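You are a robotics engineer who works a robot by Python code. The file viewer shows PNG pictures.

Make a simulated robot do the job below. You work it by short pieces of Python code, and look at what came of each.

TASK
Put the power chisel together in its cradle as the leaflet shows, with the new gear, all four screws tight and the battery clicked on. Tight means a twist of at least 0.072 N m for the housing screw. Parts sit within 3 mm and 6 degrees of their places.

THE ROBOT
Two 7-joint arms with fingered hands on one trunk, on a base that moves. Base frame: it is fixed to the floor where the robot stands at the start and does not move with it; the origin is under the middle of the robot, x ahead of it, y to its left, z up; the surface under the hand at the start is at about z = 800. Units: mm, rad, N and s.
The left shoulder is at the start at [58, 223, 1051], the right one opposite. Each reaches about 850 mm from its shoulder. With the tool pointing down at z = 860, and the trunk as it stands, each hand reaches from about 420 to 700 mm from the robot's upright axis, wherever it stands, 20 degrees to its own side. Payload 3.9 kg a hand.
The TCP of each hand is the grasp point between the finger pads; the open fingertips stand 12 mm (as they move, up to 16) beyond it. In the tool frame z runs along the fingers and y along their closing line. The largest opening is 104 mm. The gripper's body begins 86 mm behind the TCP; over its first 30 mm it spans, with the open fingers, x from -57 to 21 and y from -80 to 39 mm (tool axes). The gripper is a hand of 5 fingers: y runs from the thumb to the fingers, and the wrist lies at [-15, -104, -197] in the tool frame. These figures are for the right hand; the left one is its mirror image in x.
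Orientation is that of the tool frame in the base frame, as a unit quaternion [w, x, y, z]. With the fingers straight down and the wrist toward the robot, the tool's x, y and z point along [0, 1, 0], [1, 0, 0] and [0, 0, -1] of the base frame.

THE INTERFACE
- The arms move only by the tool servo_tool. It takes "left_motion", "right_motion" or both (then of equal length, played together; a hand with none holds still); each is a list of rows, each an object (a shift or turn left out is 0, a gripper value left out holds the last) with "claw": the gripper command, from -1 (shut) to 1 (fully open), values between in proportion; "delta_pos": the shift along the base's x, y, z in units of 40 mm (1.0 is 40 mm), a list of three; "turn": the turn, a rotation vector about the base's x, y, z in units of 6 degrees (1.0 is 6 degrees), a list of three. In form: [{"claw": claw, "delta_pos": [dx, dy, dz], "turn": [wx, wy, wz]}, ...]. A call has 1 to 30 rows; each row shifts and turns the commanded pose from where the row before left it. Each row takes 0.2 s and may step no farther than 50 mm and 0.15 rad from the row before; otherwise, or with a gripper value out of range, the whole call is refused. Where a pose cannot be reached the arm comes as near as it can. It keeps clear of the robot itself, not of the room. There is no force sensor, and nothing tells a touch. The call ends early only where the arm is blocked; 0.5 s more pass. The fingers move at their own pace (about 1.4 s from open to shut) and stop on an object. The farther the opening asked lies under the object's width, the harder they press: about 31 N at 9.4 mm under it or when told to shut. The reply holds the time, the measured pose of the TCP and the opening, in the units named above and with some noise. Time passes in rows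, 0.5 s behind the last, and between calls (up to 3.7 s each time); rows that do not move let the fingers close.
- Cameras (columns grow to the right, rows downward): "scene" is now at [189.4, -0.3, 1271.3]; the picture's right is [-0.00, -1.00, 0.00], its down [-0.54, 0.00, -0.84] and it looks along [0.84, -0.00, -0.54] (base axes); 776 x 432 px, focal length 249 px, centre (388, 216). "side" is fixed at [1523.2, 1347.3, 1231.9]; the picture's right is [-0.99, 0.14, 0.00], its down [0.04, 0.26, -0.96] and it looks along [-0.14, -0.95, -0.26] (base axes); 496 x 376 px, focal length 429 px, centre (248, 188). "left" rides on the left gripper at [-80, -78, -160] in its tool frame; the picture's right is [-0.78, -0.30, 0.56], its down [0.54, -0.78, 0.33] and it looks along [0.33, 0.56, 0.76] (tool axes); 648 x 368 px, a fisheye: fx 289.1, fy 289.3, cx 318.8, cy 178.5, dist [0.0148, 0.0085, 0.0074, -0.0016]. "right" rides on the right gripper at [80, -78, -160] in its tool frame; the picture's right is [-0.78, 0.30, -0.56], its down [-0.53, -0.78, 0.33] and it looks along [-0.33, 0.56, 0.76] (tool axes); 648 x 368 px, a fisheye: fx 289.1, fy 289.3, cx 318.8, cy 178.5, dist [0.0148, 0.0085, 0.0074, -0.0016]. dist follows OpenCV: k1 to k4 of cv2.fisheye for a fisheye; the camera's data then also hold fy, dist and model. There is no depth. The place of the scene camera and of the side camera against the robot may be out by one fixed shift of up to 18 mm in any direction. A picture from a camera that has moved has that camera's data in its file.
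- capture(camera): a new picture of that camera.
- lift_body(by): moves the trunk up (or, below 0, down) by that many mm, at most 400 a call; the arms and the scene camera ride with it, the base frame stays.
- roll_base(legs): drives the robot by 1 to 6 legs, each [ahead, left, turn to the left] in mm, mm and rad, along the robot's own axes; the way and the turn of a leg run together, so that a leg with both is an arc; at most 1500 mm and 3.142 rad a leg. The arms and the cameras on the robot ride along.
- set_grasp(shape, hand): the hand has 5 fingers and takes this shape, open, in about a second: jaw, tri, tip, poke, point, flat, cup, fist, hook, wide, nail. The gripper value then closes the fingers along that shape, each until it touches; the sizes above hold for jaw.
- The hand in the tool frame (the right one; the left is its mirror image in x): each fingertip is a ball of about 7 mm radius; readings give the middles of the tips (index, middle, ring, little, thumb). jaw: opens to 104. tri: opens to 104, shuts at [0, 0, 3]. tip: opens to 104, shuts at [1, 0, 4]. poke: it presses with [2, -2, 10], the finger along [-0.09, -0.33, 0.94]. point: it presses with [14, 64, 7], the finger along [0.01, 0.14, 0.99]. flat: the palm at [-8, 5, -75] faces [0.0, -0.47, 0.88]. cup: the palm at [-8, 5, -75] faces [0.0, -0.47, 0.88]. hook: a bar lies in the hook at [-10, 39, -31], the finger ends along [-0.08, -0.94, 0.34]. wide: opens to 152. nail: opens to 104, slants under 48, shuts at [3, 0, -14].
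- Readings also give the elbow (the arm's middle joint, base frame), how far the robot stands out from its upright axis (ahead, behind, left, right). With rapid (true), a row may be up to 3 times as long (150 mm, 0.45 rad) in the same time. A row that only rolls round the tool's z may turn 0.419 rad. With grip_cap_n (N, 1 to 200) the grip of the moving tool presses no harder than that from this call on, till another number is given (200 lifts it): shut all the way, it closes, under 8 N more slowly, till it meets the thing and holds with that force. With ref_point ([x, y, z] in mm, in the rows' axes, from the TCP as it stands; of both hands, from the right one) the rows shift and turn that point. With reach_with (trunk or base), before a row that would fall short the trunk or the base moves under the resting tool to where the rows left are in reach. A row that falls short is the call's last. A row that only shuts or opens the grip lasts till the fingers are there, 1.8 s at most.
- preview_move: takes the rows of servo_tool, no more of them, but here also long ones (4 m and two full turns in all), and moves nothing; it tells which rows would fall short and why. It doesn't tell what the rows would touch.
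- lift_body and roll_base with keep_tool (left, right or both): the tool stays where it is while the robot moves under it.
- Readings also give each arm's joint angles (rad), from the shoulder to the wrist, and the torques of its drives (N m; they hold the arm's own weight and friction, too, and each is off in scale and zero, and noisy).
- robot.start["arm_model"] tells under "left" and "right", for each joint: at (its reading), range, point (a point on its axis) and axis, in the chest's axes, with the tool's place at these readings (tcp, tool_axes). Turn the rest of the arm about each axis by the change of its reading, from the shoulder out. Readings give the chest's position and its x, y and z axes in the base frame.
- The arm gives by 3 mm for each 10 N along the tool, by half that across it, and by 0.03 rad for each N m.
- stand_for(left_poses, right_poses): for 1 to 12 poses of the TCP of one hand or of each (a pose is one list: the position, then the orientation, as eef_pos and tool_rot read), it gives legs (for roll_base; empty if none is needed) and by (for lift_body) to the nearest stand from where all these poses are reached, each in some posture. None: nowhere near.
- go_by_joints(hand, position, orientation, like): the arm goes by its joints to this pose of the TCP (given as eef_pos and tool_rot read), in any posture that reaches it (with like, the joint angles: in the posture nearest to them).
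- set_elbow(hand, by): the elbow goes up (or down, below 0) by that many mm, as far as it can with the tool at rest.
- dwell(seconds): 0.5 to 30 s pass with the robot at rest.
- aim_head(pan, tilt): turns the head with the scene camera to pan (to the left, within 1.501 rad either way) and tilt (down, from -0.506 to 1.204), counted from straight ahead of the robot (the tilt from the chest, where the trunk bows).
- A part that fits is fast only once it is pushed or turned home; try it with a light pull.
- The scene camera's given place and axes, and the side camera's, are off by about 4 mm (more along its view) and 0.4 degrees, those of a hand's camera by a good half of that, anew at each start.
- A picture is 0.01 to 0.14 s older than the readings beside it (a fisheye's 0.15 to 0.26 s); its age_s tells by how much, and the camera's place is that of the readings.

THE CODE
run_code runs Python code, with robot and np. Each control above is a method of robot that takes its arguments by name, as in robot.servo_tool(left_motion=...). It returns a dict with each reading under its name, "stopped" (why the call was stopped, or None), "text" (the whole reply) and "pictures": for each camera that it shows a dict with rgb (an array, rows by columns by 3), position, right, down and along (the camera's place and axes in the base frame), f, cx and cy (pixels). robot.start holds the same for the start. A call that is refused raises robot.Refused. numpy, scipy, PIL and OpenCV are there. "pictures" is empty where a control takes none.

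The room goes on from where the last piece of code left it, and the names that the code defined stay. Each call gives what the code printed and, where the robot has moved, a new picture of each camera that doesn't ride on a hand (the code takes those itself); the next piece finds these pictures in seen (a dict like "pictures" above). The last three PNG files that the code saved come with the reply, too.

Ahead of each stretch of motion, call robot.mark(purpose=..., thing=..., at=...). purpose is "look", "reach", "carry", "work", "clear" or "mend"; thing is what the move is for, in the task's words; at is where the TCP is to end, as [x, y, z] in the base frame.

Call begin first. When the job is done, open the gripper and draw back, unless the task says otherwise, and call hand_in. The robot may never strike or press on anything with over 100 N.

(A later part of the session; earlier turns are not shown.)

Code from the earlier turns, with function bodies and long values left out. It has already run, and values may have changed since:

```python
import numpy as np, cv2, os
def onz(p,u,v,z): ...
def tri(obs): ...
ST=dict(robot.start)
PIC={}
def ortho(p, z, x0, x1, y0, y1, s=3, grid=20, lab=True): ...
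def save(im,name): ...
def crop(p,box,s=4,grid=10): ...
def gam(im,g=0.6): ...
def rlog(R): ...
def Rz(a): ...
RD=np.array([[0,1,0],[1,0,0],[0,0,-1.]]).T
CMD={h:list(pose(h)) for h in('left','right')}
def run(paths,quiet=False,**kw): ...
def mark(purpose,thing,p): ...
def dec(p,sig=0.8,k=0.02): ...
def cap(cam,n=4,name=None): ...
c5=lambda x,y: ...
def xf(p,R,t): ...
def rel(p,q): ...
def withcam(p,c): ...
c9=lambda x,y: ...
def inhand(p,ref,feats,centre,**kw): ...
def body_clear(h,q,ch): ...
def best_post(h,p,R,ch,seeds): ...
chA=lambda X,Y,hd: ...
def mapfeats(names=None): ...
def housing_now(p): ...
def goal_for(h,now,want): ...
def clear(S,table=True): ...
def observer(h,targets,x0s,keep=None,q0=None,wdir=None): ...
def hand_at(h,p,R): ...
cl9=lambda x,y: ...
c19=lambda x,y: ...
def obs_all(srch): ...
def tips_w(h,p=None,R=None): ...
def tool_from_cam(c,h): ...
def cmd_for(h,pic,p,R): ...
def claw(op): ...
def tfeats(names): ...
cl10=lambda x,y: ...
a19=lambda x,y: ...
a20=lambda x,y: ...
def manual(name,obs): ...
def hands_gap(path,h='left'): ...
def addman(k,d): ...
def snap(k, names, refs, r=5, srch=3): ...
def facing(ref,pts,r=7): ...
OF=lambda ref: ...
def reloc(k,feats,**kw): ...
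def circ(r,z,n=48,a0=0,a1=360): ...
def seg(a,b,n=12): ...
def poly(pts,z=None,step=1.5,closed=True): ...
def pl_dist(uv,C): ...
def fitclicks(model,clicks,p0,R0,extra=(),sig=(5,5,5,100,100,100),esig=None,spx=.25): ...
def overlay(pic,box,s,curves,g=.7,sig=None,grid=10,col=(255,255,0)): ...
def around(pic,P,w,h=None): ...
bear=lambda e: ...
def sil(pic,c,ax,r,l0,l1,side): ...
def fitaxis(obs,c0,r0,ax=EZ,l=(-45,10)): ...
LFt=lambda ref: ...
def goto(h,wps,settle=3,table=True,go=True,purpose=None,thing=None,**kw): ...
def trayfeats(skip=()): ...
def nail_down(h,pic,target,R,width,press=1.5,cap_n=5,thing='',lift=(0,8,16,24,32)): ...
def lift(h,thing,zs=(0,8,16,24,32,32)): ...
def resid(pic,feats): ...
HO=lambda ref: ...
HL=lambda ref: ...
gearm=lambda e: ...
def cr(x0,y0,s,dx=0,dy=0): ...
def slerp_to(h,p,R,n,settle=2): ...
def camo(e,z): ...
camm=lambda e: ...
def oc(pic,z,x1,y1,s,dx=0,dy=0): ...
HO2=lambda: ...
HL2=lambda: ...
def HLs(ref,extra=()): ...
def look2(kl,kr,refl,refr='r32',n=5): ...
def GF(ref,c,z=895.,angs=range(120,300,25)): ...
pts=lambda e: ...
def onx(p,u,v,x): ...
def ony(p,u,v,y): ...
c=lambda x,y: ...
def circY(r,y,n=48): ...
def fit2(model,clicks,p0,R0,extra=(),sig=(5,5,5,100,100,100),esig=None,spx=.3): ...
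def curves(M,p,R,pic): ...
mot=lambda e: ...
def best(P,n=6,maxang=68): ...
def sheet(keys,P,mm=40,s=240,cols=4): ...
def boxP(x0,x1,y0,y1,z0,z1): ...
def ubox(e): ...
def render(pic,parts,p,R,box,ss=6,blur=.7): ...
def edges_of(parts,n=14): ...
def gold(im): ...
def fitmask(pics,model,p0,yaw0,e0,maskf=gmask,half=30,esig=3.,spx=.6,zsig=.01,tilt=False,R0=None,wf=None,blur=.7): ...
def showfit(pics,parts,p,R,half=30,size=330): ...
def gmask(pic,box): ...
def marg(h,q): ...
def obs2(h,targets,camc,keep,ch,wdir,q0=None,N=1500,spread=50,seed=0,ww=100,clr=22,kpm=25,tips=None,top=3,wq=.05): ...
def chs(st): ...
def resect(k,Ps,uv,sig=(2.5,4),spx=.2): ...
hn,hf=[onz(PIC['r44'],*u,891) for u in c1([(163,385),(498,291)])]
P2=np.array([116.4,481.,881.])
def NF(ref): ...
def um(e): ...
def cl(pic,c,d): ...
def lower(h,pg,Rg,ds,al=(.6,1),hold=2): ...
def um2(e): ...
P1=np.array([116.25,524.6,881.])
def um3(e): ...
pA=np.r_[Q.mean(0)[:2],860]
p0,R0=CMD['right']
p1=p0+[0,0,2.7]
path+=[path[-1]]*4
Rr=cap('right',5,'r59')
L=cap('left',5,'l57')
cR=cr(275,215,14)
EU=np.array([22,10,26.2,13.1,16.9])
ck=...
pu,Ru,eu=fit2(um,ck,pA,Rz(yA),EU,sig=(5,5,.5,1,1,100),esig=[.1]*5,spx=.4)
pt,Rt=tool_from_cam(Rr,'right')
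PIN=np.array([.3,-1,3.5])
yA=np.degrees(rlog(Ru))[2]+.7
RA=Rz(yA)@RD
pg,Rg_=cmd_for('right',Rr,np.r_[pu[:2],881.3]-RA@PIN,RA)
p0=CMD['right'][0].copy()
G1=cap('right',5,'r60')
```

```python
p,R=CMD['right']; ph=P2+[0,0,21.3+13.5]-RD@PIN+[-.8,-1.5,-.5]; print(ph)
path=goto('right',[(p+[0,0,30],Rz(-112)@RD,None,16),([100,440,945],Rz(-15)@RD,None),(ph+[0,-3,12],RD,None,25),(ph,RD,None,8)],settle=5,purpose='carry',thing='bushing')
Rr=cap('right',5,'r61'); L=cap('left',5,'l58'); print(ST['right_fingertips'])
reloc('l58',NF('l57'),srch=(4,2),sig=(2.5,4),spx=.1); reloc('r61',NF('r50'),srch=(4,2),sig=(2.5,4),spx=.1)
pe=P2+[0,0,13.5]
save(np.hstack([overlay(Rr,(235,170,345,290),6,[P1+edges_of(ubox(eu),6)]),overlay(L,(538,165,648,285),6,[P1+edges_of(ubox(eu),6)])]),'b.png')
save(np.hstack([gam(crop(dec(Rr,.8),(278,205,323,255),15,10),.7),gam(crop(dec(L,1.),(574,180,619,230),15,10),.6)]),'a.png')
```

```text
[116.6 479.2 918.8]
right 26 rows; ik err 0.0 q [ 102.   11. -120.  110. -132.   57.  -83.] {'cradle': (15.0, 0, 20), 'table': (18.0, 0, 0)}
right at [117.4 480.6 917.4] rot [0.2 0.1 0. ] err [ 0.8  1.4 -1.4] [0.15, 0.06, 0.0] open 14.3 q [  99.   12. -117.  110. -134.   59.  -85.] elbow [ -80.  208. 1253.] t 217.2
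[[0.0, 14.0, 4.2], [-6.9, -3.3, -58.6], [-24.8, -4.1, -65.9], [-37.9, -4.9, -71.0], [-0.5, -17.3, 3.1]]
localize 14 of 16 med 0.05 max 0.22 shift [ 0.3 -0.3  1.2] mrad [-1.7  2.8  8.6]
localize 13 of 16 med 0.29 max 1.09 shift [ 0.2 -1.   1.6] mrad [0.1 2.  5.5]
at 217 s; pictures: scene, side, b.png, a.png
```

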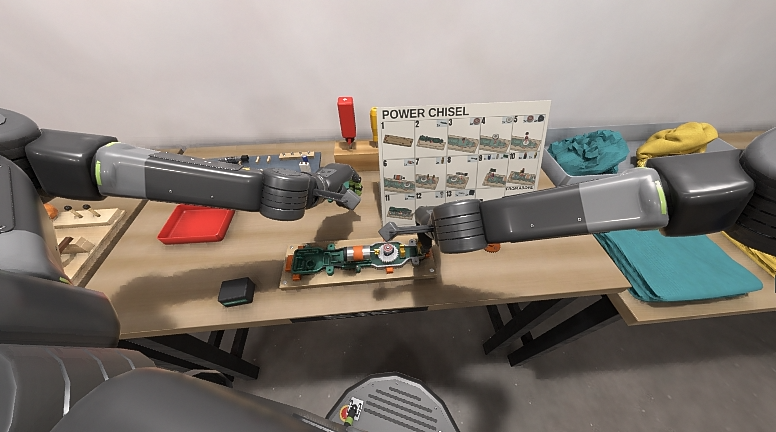

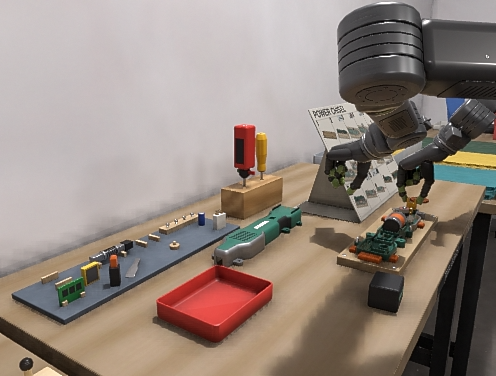

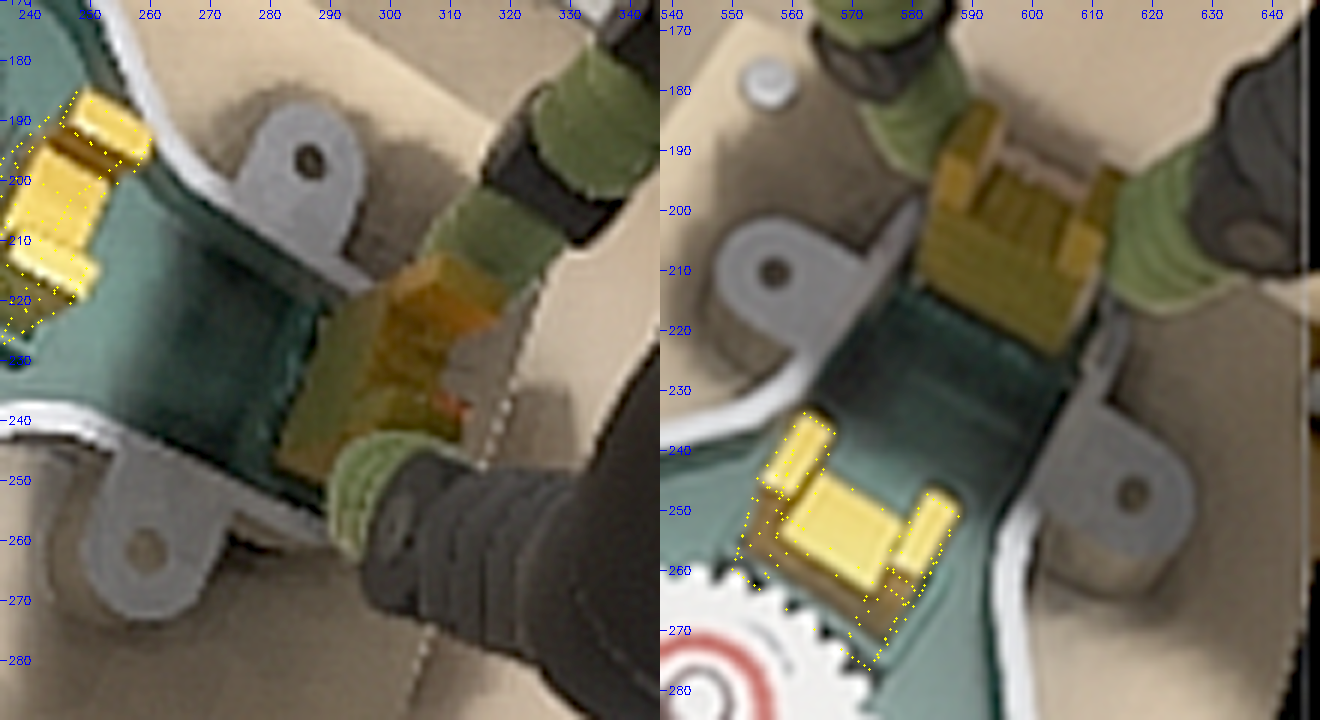

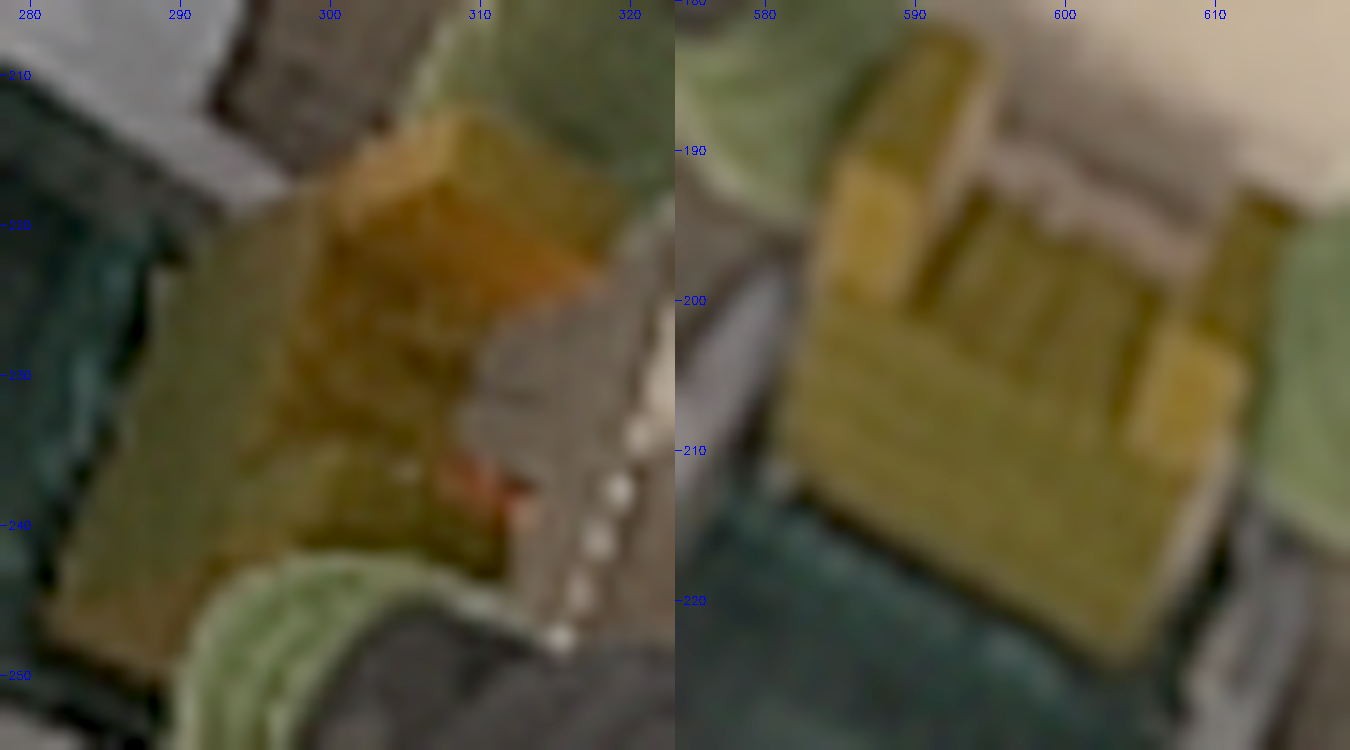

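```python
c1=cr(235,170,6)
resect('r61',[hn,hf,P1+um(EU)['off'],P1+um(EU)['onf'],P1+um(EU)['inf']],c1([(147,552),(310,162),(157,130),(85,298),(100,268)]),sig=(1.5,3))
c2=cr(538,165,6,660); print([onz(L,*u,891).round(2).tolist() for u in c2([(1135,495),(775,273)])],hn,hf)
cR=cr(278,205,15); cL=cr(574,180,15,675)
ck=cl(L,cL,dict(off=(922,22),iff=(995,50),ifr=(920,185),ofr=(838,150),inf=(1240,178),onf=(1312,210),onr=(1248,362),inr=(1162,325),bfr=(778,458),bnr=(1125,675)))+cl(Rr,cR,dict(ofr=(468,100),off=(640,205),iff=(612,275),ifr=(440,180),bnr=(42,618),bfr=(185,245)))
ck+=[(L,'rb',cL([(870,522),(950,572),(1040,628)])),(Rr,'rb',cR([(150,345),(110,450),(72,550)]))]
pu,Ru,eu=fit2(um3,ck,P2+[0,0,13],np.eye(3),EU,sig=(5,5,2,30,30,100),esig=[.2,.2,.2,1,.3],spx=.4)
print([ (k,(pu+Ru@um(eu)[k]).round(1).tolist()) for k in('bff','bnf','bnr','bfr')])
print('rear wall centre',[onz(Rr,*u,888.8).round(1).tolist() for u in cR([(128,250),(85,380),(20,560)])],[onz(L,*u,888.8).round(1).tolist() for u in cL([(770,515),(900,590),(1040,675)])])
pk2=P2+[0,0,7.8]+edges_of([boxP(-11.45,11.45,-5.5,5.5,0,0)],16)
save(np.hstack([overlay(PIC['l46'],(570,190,620,240),13,[pk2]),overlay(PIC['r44'],(170,190,220,240),13,[pk2])]),'a.png')
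```

```text
resect [-1.   0.9 -0.9 -0.3 -2.7  0.4] [[0.1, -0.3], [0.2, -0.3], [0.7, 1.3], [-0.6, 0.6], [-0.4, -0.1]]
[[88.87, 496.0, 891.0], [143.98, 496.5, 891.0]] [ 89.  496.3 891. ] [144.6 496.9 891. ]
fit [116.98, 481.97, 892.32] turn [0.1 1.6 0.2] extra [21.85, 9.64, 26.24, 13.52, 16.9] sd [0.24, 0.25, 0.41] [0.5 0.5 0.6] rms [0.6, 0.18, 0.45, 0.1, 0.33, 0.42, 0.42, 0.08, 0.52, 0.27, 0.13, 0.3, 0.35, 0.11, 0.21, 0.2, 0.36, 0.24]
[('bff', [127.9, 477.2, 892.0]), ('bnf', [106.1, 477.1, 892.6]), ('bnr', [106.0, 486.7, 892.6]), ('bfr', [127.9, 486.8, 892.0])]
rear wall centre [[127.3, 488.4, 888.8], [119.9, 487.9, 888.8], [109.8, 487.4, 888.8]] [[126.8, 487.4, 888.8], [118.7, 487.3, 888.8], [110.1, 487.2, 888.8]]
at 217 s; pictures: a.png
```

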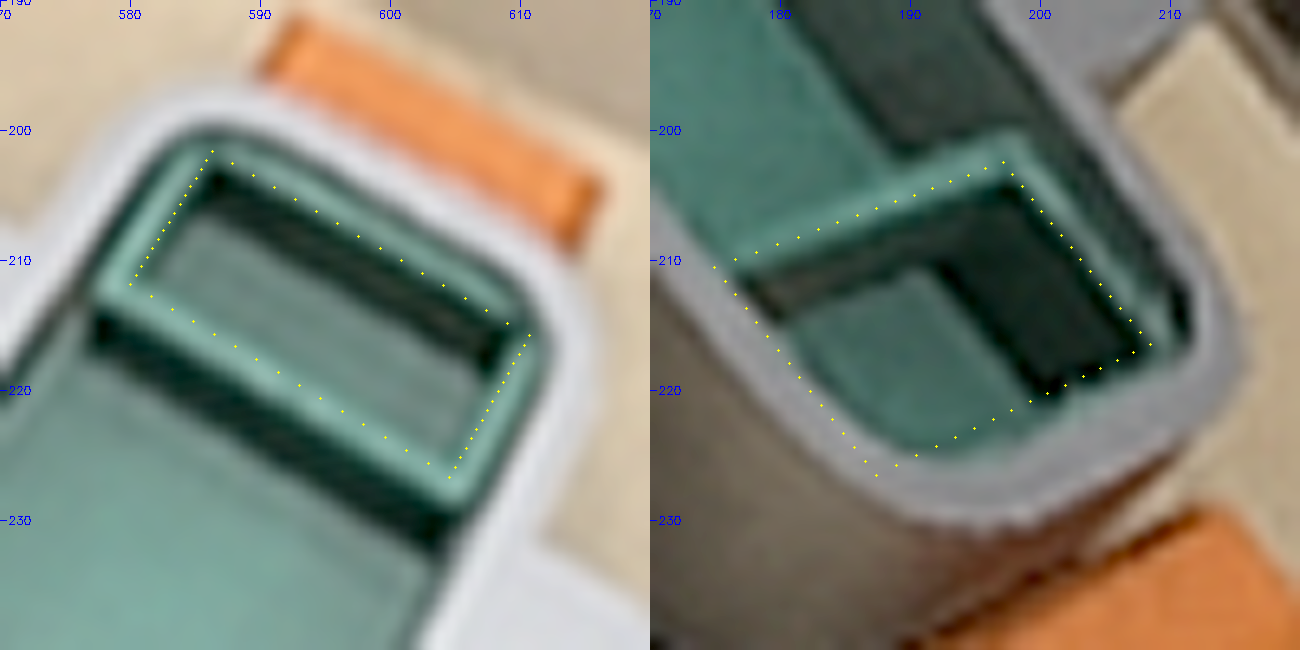

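```python
p0,R0=CMD['right']; pg=p0+[-.75,-.9,0]; mark('carry','bushing',pg-[0,0,11.5])
run({'right':[(pg-[0,0,d],R0,-1) for d in(.3,1.2,2.5,4,5.5,6.3,6.3,6.3)]}); print(ST['right_fingertips'])
Rr=cap('right',5,'r62'); L=cap('left',5,'l59')
reloc('l59',NF('l58'),srch=(4,2),sig=(2.5,4),spx=.1); reloc('r62',NF('r61'),srch=(4,2),sig=(2.5,4),spx=.1)
print(tool_from_cam(Rr,'right')[0]-tool_from_cam(PIC['r61'],'right')[0])
pe=np.array([116.25,481.05,886.])
save(np.hstack([overlay(Rr,(273,200,328,260),12,[pe+edges_of(ubox(eu),8)],g=.55),overlay(L,(569,178,624,238),12,[pe+edges_of(ubox(eu),8)],g=.55)]),'a.png')
```

```text
right at [117.9 480.8 915. ] rot [0.2 0.1 0. ] err [2.  2.5 2.5] [0.15, 0.06, 0.0] open 14.2 q [  98.   12. -118.  110. -134.   59.  -84.] elbow [ -77.  210. 1248.] t 218.9
[[0.0, 14.0, 4.2], [-7.3, -2.6, -58.3], [-24.8, -4.1, -65.9], [-37.9, -4.9, -71.0], [-0.5, -17.3, 3.1]]
localize 15 of 16 med 0.05 max 1.09 shift [ 0.1 -0.3  1.3] mrad [-1.6  1.8  8.2]
localize 15 of 16 med 0.09 max 0.22 shift [-0.9 -0.9  0.4] mrad [ 0.5 -0.8  6.9]
[-0.2 -0.3 -4.3]
at 219 s; pictures: scene, side, a.png
```

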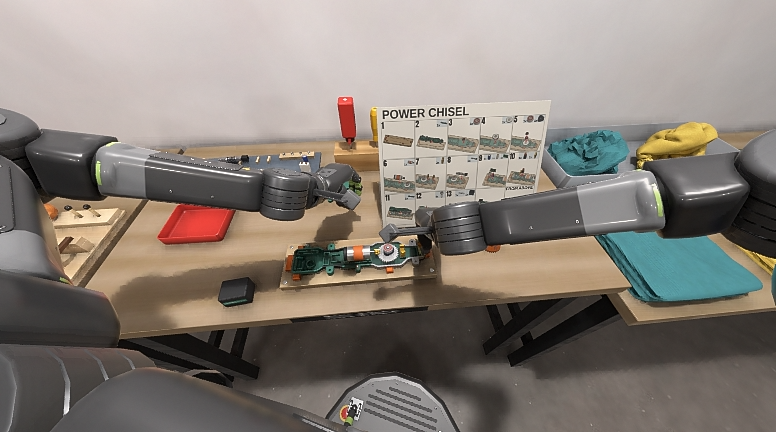

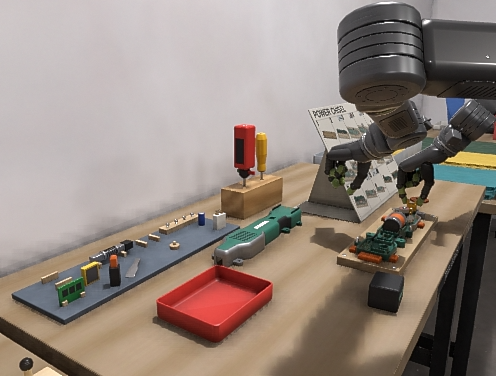

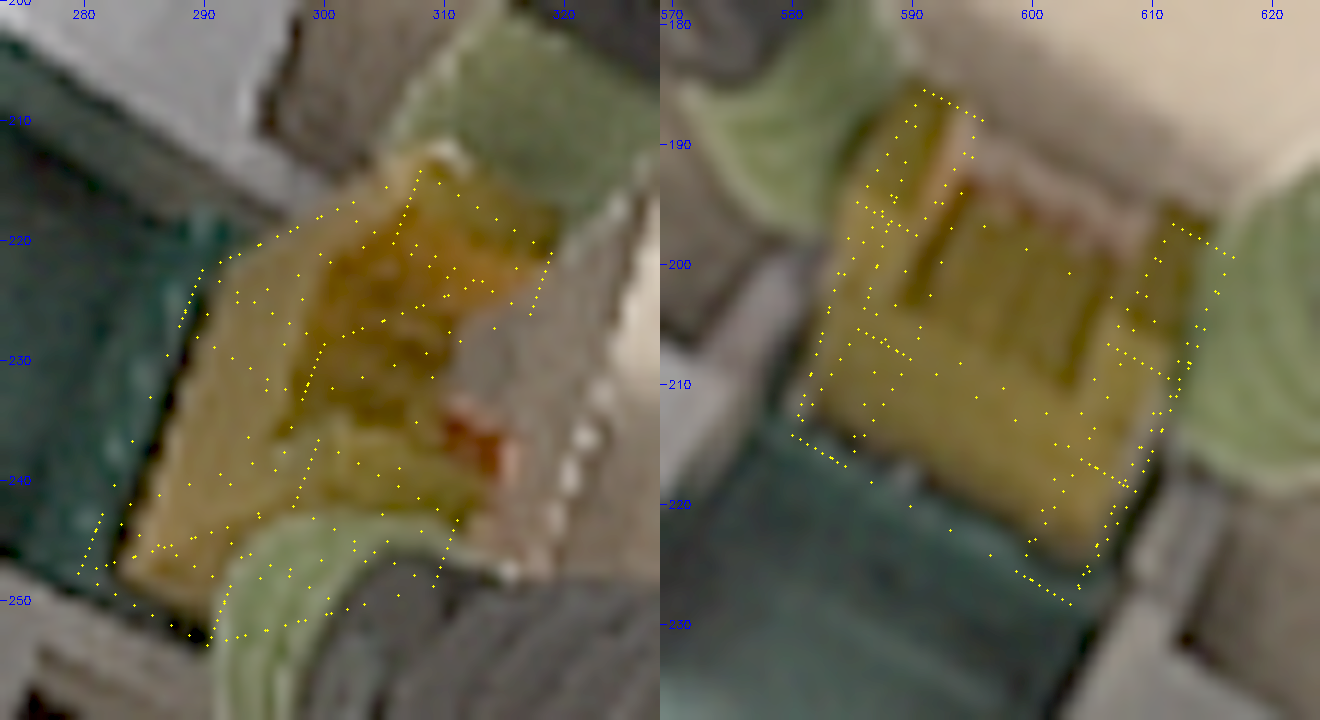

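```python
save(np.hstack([gam(crop(dec(Rr,.8),(274,205,324,259),14,10),.55),gam(crop(dec(L,1.),(572,180,622,234),14,10),.55)]),'a.png')
save(np.hstack([overlay(Rr,(274,205,324,259),14,[pk2],g=.55),overlay(L,(572,180,622,234),14,[pk2],g=.55)]),'b.png')
```

```text
at 219 s; pictures: a.png, b.png
```

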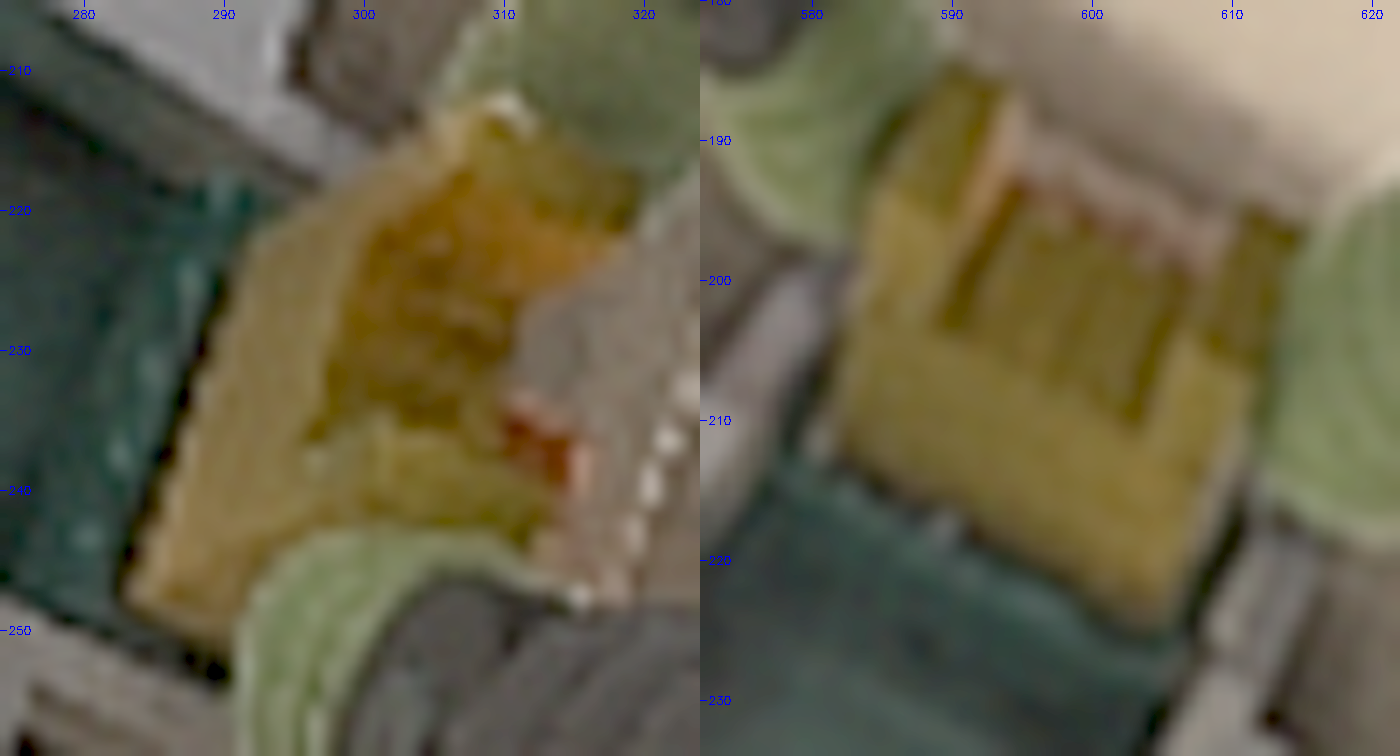

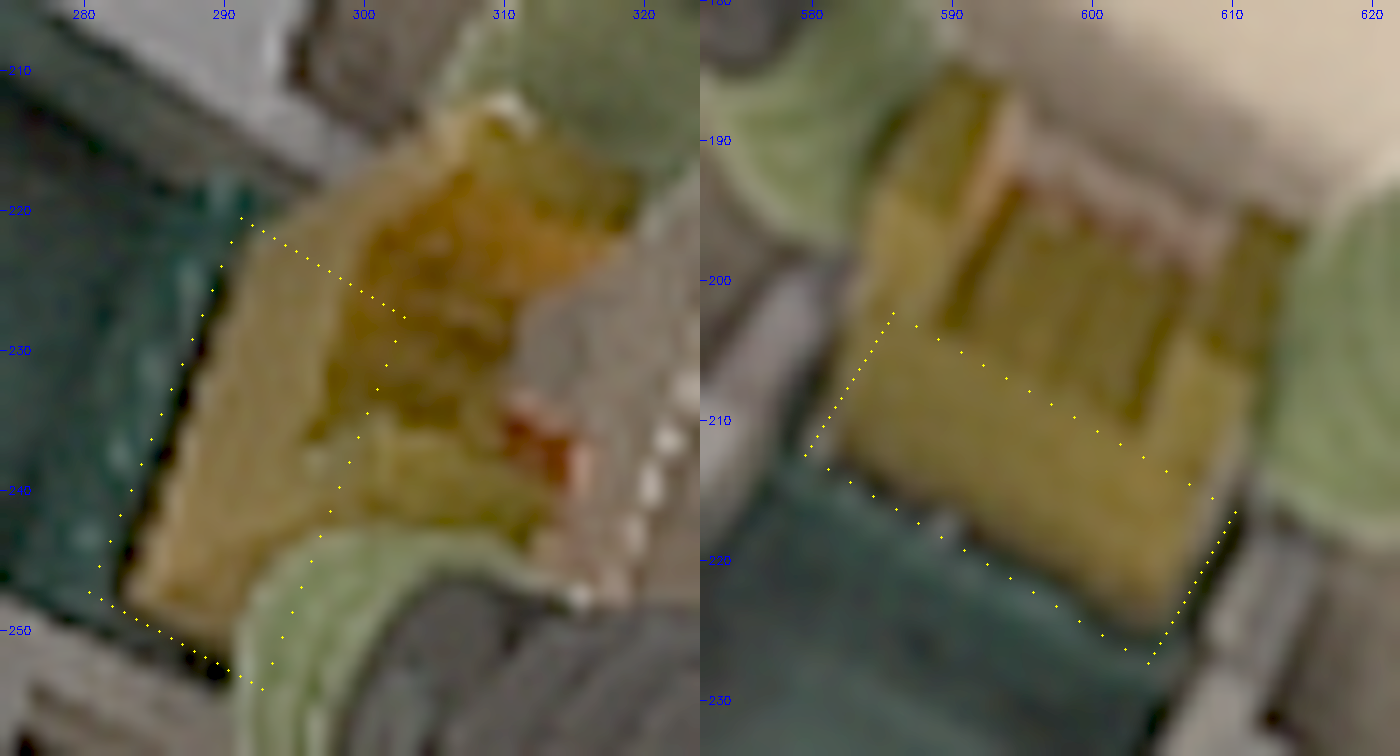

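```python
cR=cr(274,205,14); cL=cr(572,180,14,700)
print('R',[onz(Rr,*u,888.9).round(2).tolist() for u in cR([(240,255),(200,380),(160,490),(122,602),(200,650)])])
print('L',[onz(L,*u,888.9).round(2).tolist() for u in cL([(822,440),(900,490),(1050,580),(1150,640)])])
for a,b in zip(cR([(122,602),(240,250)]),cL([(1150,640),(822,440)])): print(tri([(Rr,*a),(L,*b)]))
print('wall R',[onz(Rr,*u,888.8).round(2).tolist() for u in cR([(190,280),(150,370),(120,455),(85,540)])],'L',[onz(L,*u,888.8).round(2).tolist() for u in cL([(850,500),(1000,580),(1120,652)])])
```

```text
R [[125.89, 485.83, 888.9], [118.4, 485.27, 888.9], [111.83, 485.04, 888.9], [105.35, 484.68, 888.9], [105.13, 479.66, 888.9]]
L [[127.52, 485.15, 888.9], [122.14, 485.35, 888.9], [112.13, 485.33, 888.9], [105.56, 485.27, 888.9]]
(array([105.7, 484.3, 887.6]), [array([-0.2,  0. ]), array([-0. , -0.2])])
(array([127.4, 484.7, 887.2]), [array([ 0.8, -0.2]), array([0. , 0.8])])
wall R [[123.15, 487.89, 888.8], [117.48, 488.05, 888.8], [112.45, 487.8, 888.8], [107.37, 487.81, 888.8]] L [[124.3, 487.48, 888.8], [114.58, 486.9, 888.8], [106.68, 486.82, 888.8]]
at 219 s; pictures: none, as the robot has not moved
```

```python
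p0,R0=CMD['right']; pg=p0+[-.1,.7,2.6]; mark('carry','bushing',pg-[0,0,8.6])
run({'right':[(p0+[0,.2,2.4],R0,-1),(pg,R0,-1)]+[(pg-[0,0,d],R0,-1) for d in(.3,1.5,3,4.3,4.3,4.3)]}); print(ST['right_fingertips'])
Rr=cap('right',5,'r63'); L=cap('left',5,'l60')
reloc('l60',NF('l58'),srch=(4,2),sig=(2.5,4),spx=.1); reloc('r63',NF('r62'),srch=(4,2),sig=(2.5,4),spx=.1)
print(tool_from_cam(Rr,'right')[0]-tool_from_cam(PIC['r62'],'right')[0])
pe=np.array([116.25,481.05,885.])
save(np.hstack([overlay(Rr,(273,200,328,260),12,[pe+edges_of(ubox(eu),8)],g=.55),overlay(L,(569,178,624,238),12,[pe+edges_of(ubox(eu),8)],g=.55)]),'a.png')
```

```text
right at [116.9 480.1 910.4] rot [0.2 0.1 0. ] err [ 1.1  1.1 -0.4] [0.15, 0.06, 0.0] open 14.2 q [  98.   12. -118.  109. -135.   59.  -84.] elbow [ -81.  209. 1248.] t 220.6
[[0.0, 14.0, 4.2], [-7.3, -2.6, -58.3], [-24.8, -4.1, -65.9], [-37.9, -4.9, -71.0], [-0.5, -17.3, 3.1]]
localize 14 of 16 med 0.04 max 0.11 shift [ 0.3 -0.5  1.3] mrad [-1.1  2.2  8.9]
localize 16 of 16 med 0.08 max 2.55 shift [-0.4 -2.   2. ] mrad [-0.  -1.2  6.4]
[ 0.   0.1 -3.2]
at 221 s; pictures: scene, side, a.png
```

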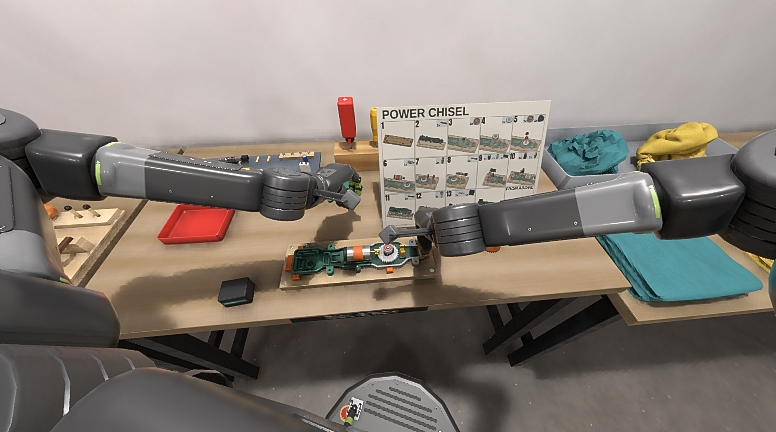

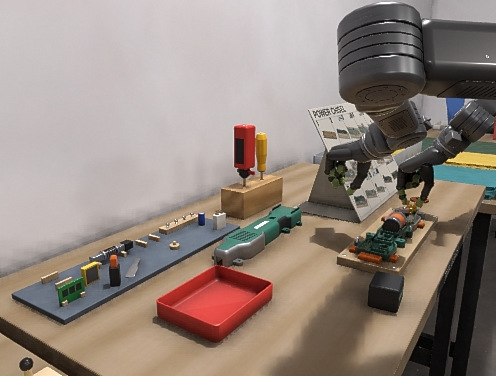

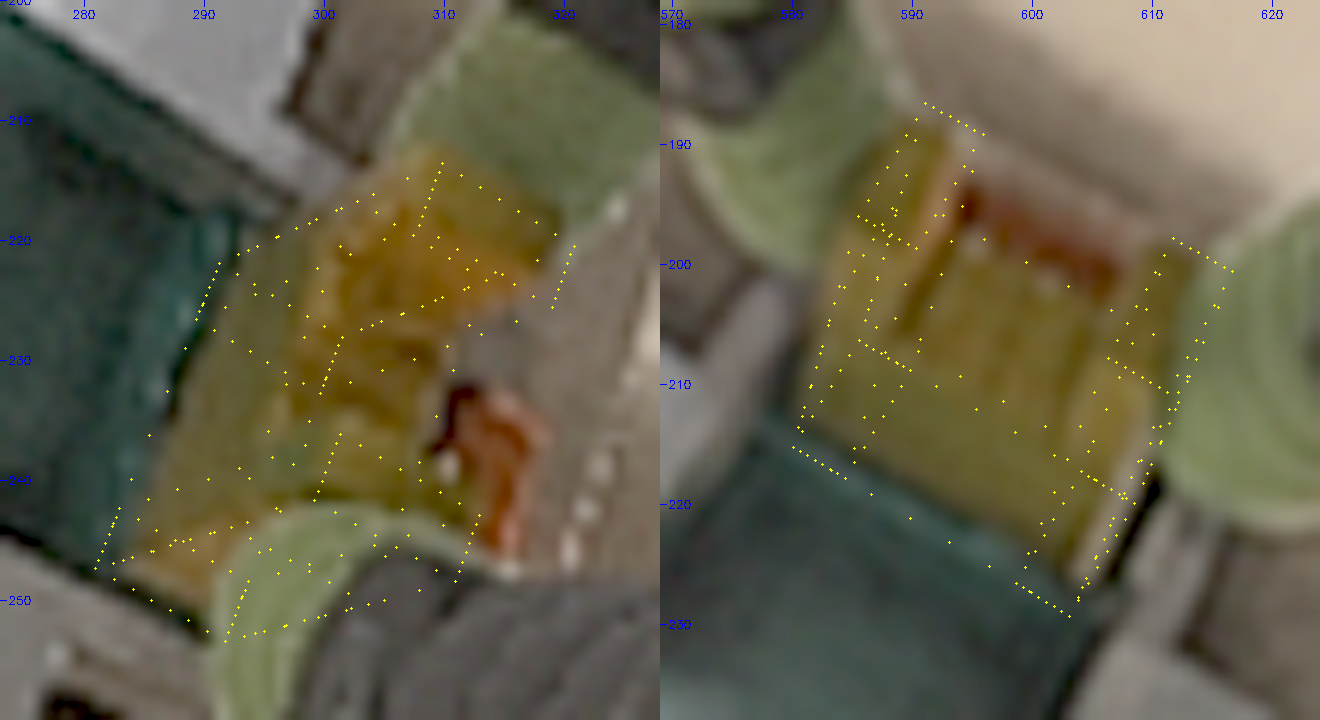

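```python
p0,R0=CMD['right']
run({'right':[(p0+[-.25*min(i+1,3),0,-d],R0,-1) for i,d in enumerate((1.5,3,4.5,5.7,6.5,6.5,6.5))]}); print(ST['right_fingertips'])
Rr=cap('right',5,'r64'); L=cap('left',5,'l61')
reloc('l61',NF('l58'),srch=(4,2),sig=(2.5,4),spx=.1); reloc('r64',NF('r63'),srch=(4,2),sig=(2.5,4),spx=.1)
print(tool_from_cam(Rr,'right')[0]-tool_from_cam(PIC['r63'],'right')[0])
pe=P2
save(np.hstack([overlay(Rr,(273,200,328,260),12,[pe+edges_of(ubox(eu),8)],g=.55),overlay(L,(569,178,624,238),12,[pe+edges_of(ubox(eu),8)],g=.55)]),'a.png')
save(gam(crop(dec(PIC['r45'],.8),(0,85,90,240),6,10),.9),'b.png')
```

```text
right at [116.5 480.5 906.4] rot [ 0.1 -0.  -0.1] err [1.5 1.5 2.1] [0.1, -0.05, -0.1] open 15.2 q [  97.   12. -118.  110. -136.   60.  -84.] elbow [ -82.  210. 1244.] t 222.1
[[0.0, 14.0, 4.2], [-7.3, -2.6, -58.3], [-24.8, -4.1, -65.9], [-37.9, -4.9, -71.0], [-0.5, -17.3, 3.1]]
localize 14 of 16 med 0.04 max 0.17 shift [ 0.2 -0.3  1.4] mrad [-1.8  2.5  8.5]
localize 15 of 16 med 0.09 max 0.64 shift [-0.1 -1.5  0.3] mrad [-2.3 -0.7  8.1]
[-1.2 -0.7 -4.7]
at 222 s; pictures: scene, side, a.png, b.png
```

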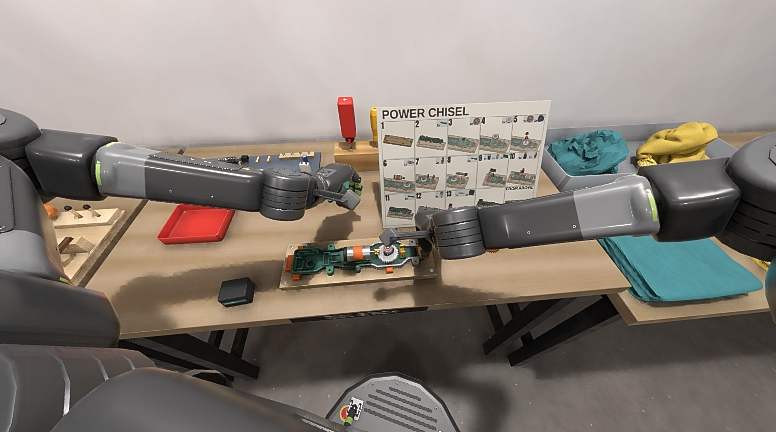

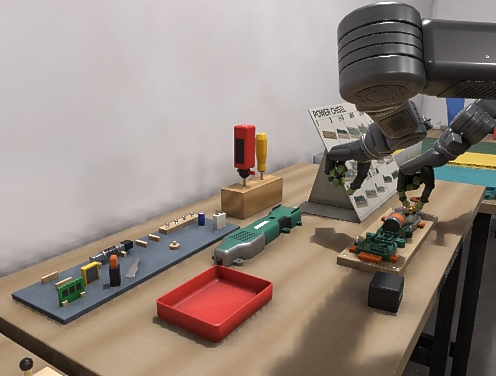

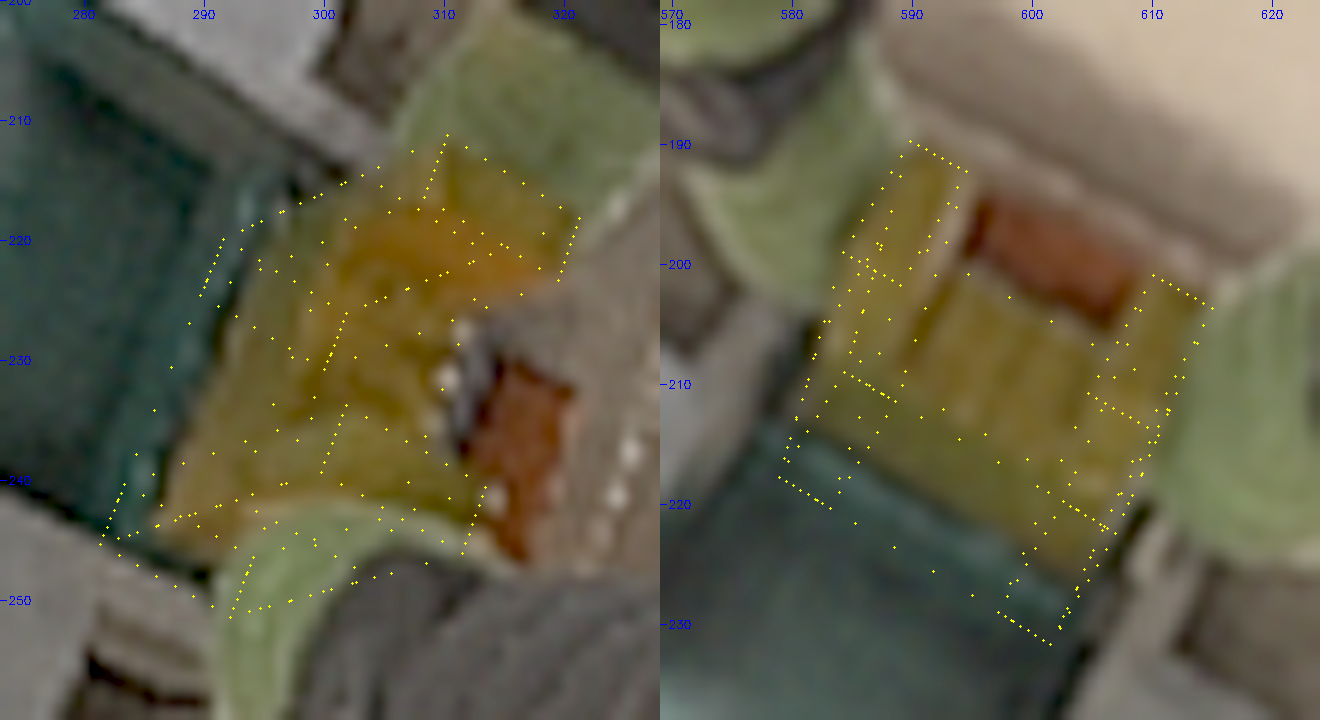

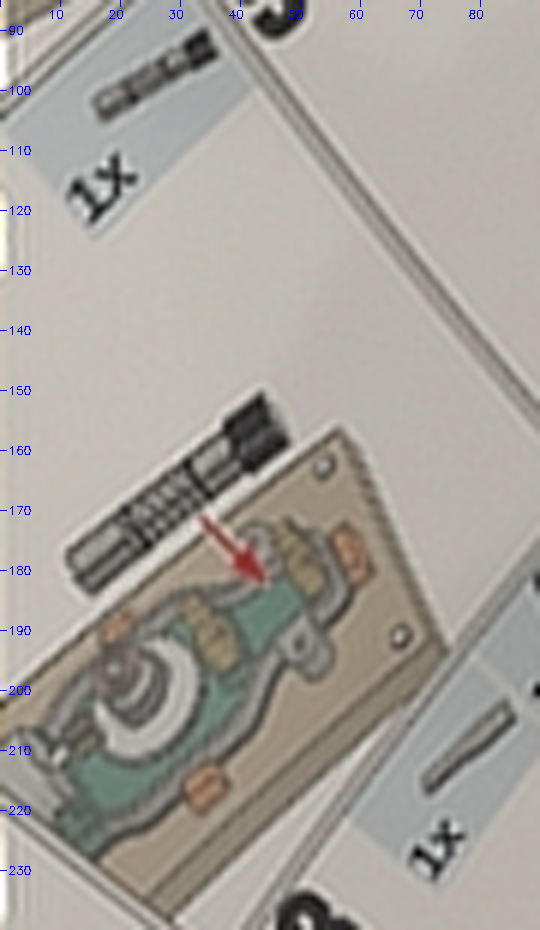

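```python
bR=best([530,1040,886],8); print(bR)
save(sheet(bR,[530,1040,886],65,330),'a.png')
bb=best([470,1140,890],8); print(bb)
save(sheet(bb,[470,1140,890],70,330),'b.png')
bb=best([485,800,885],8); print(bb)
save(sheet(bb,[485,800,885],55,330),'c.png')
```

```text
[(np.float64(0.66), 'l39'), (np.float64(0.78), 'l33'), (np.float64(0.8), 'l32'), (np.float64(0.8), 'l40'), (np.float64(0.84), 'l38'), (np.float64(0.85), 'l34'), (np.float64(0.93), 'l11'), (np.float64(0.93), 'l20')]
[(np.float64(0.61), 'l39'), (np.float64(0.76), 'l40'), (np.float64(0.79), 'l38'), (np.float64(1.08), 'l20'), (np.float64(1.13), 'l21'), (np.float64(1.22), 'l11'), (np.float64(1.22), 'l12'), (np.float64(1.24), 'l10')]
[(np.float64(0.47), 'l11'), (np.float64(0.47), 'l12'), (np.float64(0.53), 'l10'), (np.float64(0.57), 'l33'), (np.float64(0.58), 'l13'), (np.float64(0.58), 'l27'), (np.float64(0.62), 'l32'), (np.float64(0.63), 'l28')]
at 222 s; pictures: a.png, b.png, c.png
```

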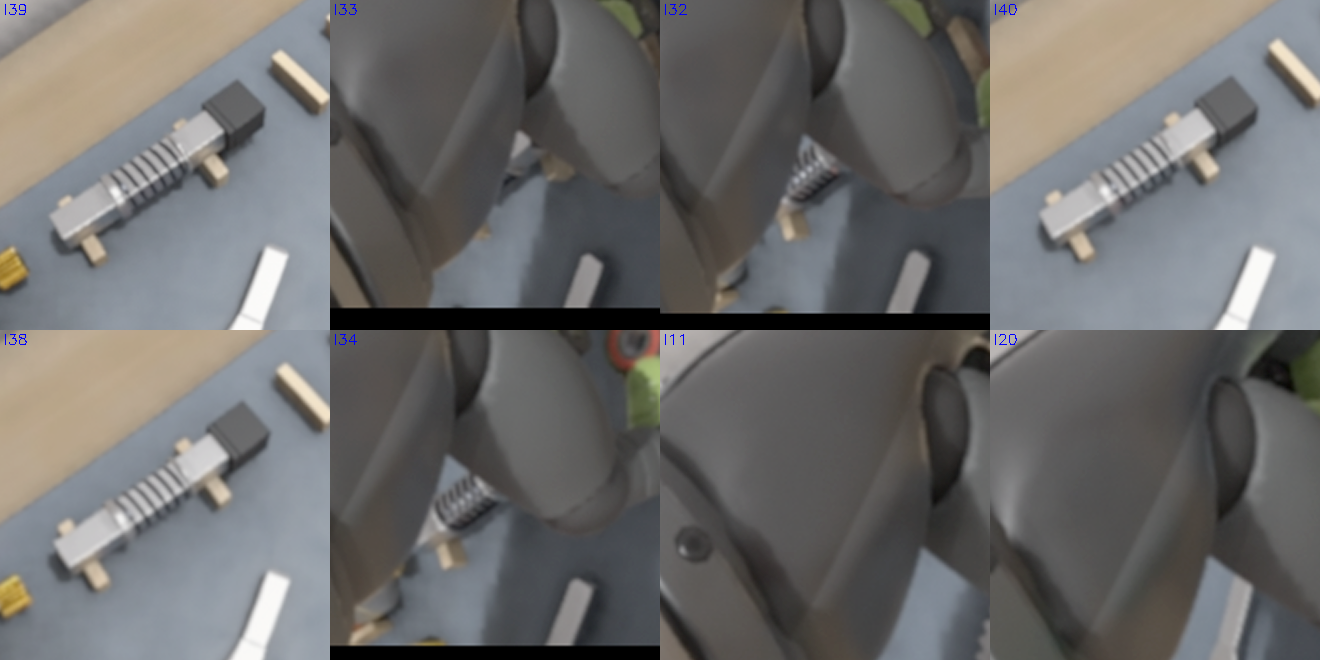

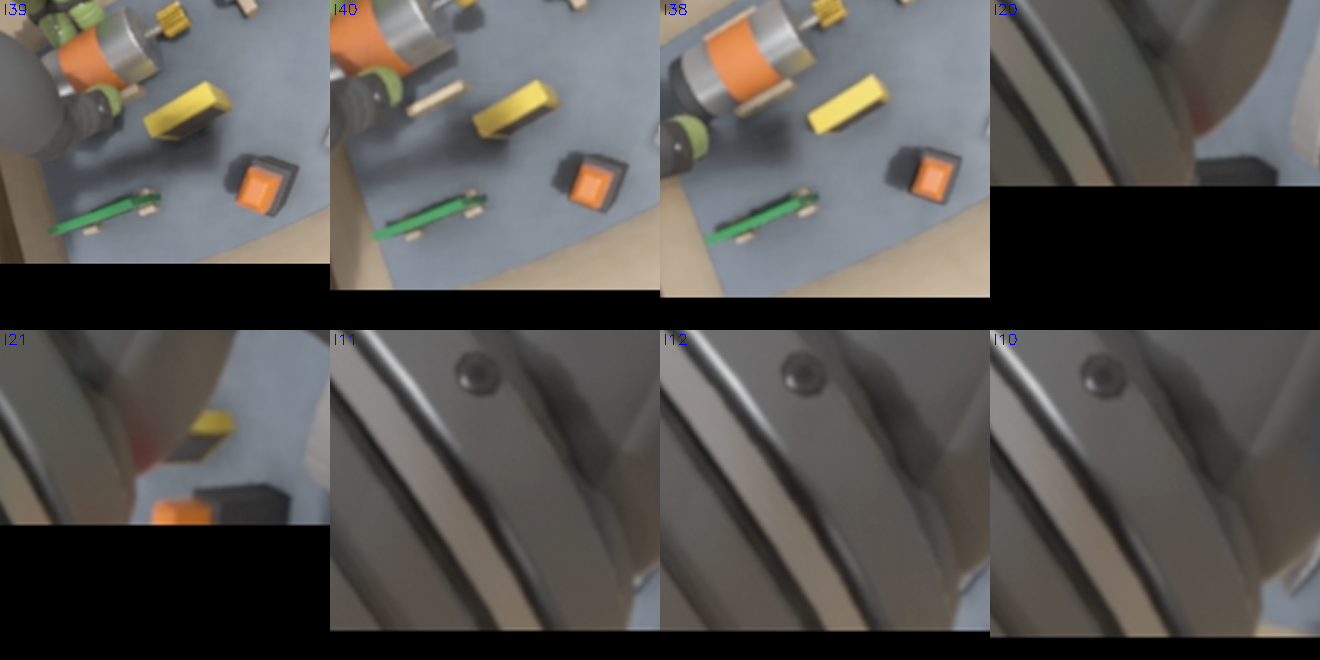

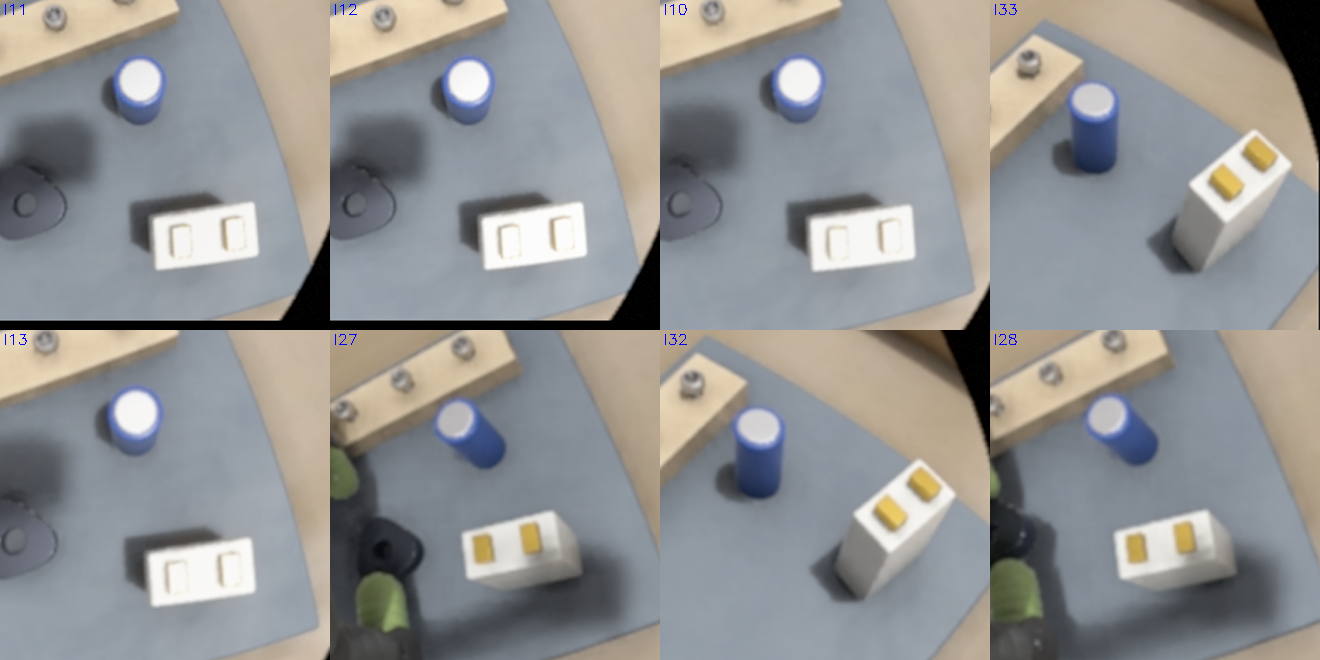

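```python
p=PIC['l39']; b=around(p,[530,1040,886],75,62); print(b)
save(gam(crop(dec(p,1.),b,8,10),.8),'a.png')
save(gam(ortho(dec(p,1.),892,505,555,985,1100,10,10),.8),'b.png')
D=cap('side',8,'d12'); save(gam(crop(D,around(D,[530,1040,886],32,22),14,10),.8),'c.png')
```

```text
(403, 74, 553, 198)
at 222 s; pictures: a.png, b.png, c.png
```

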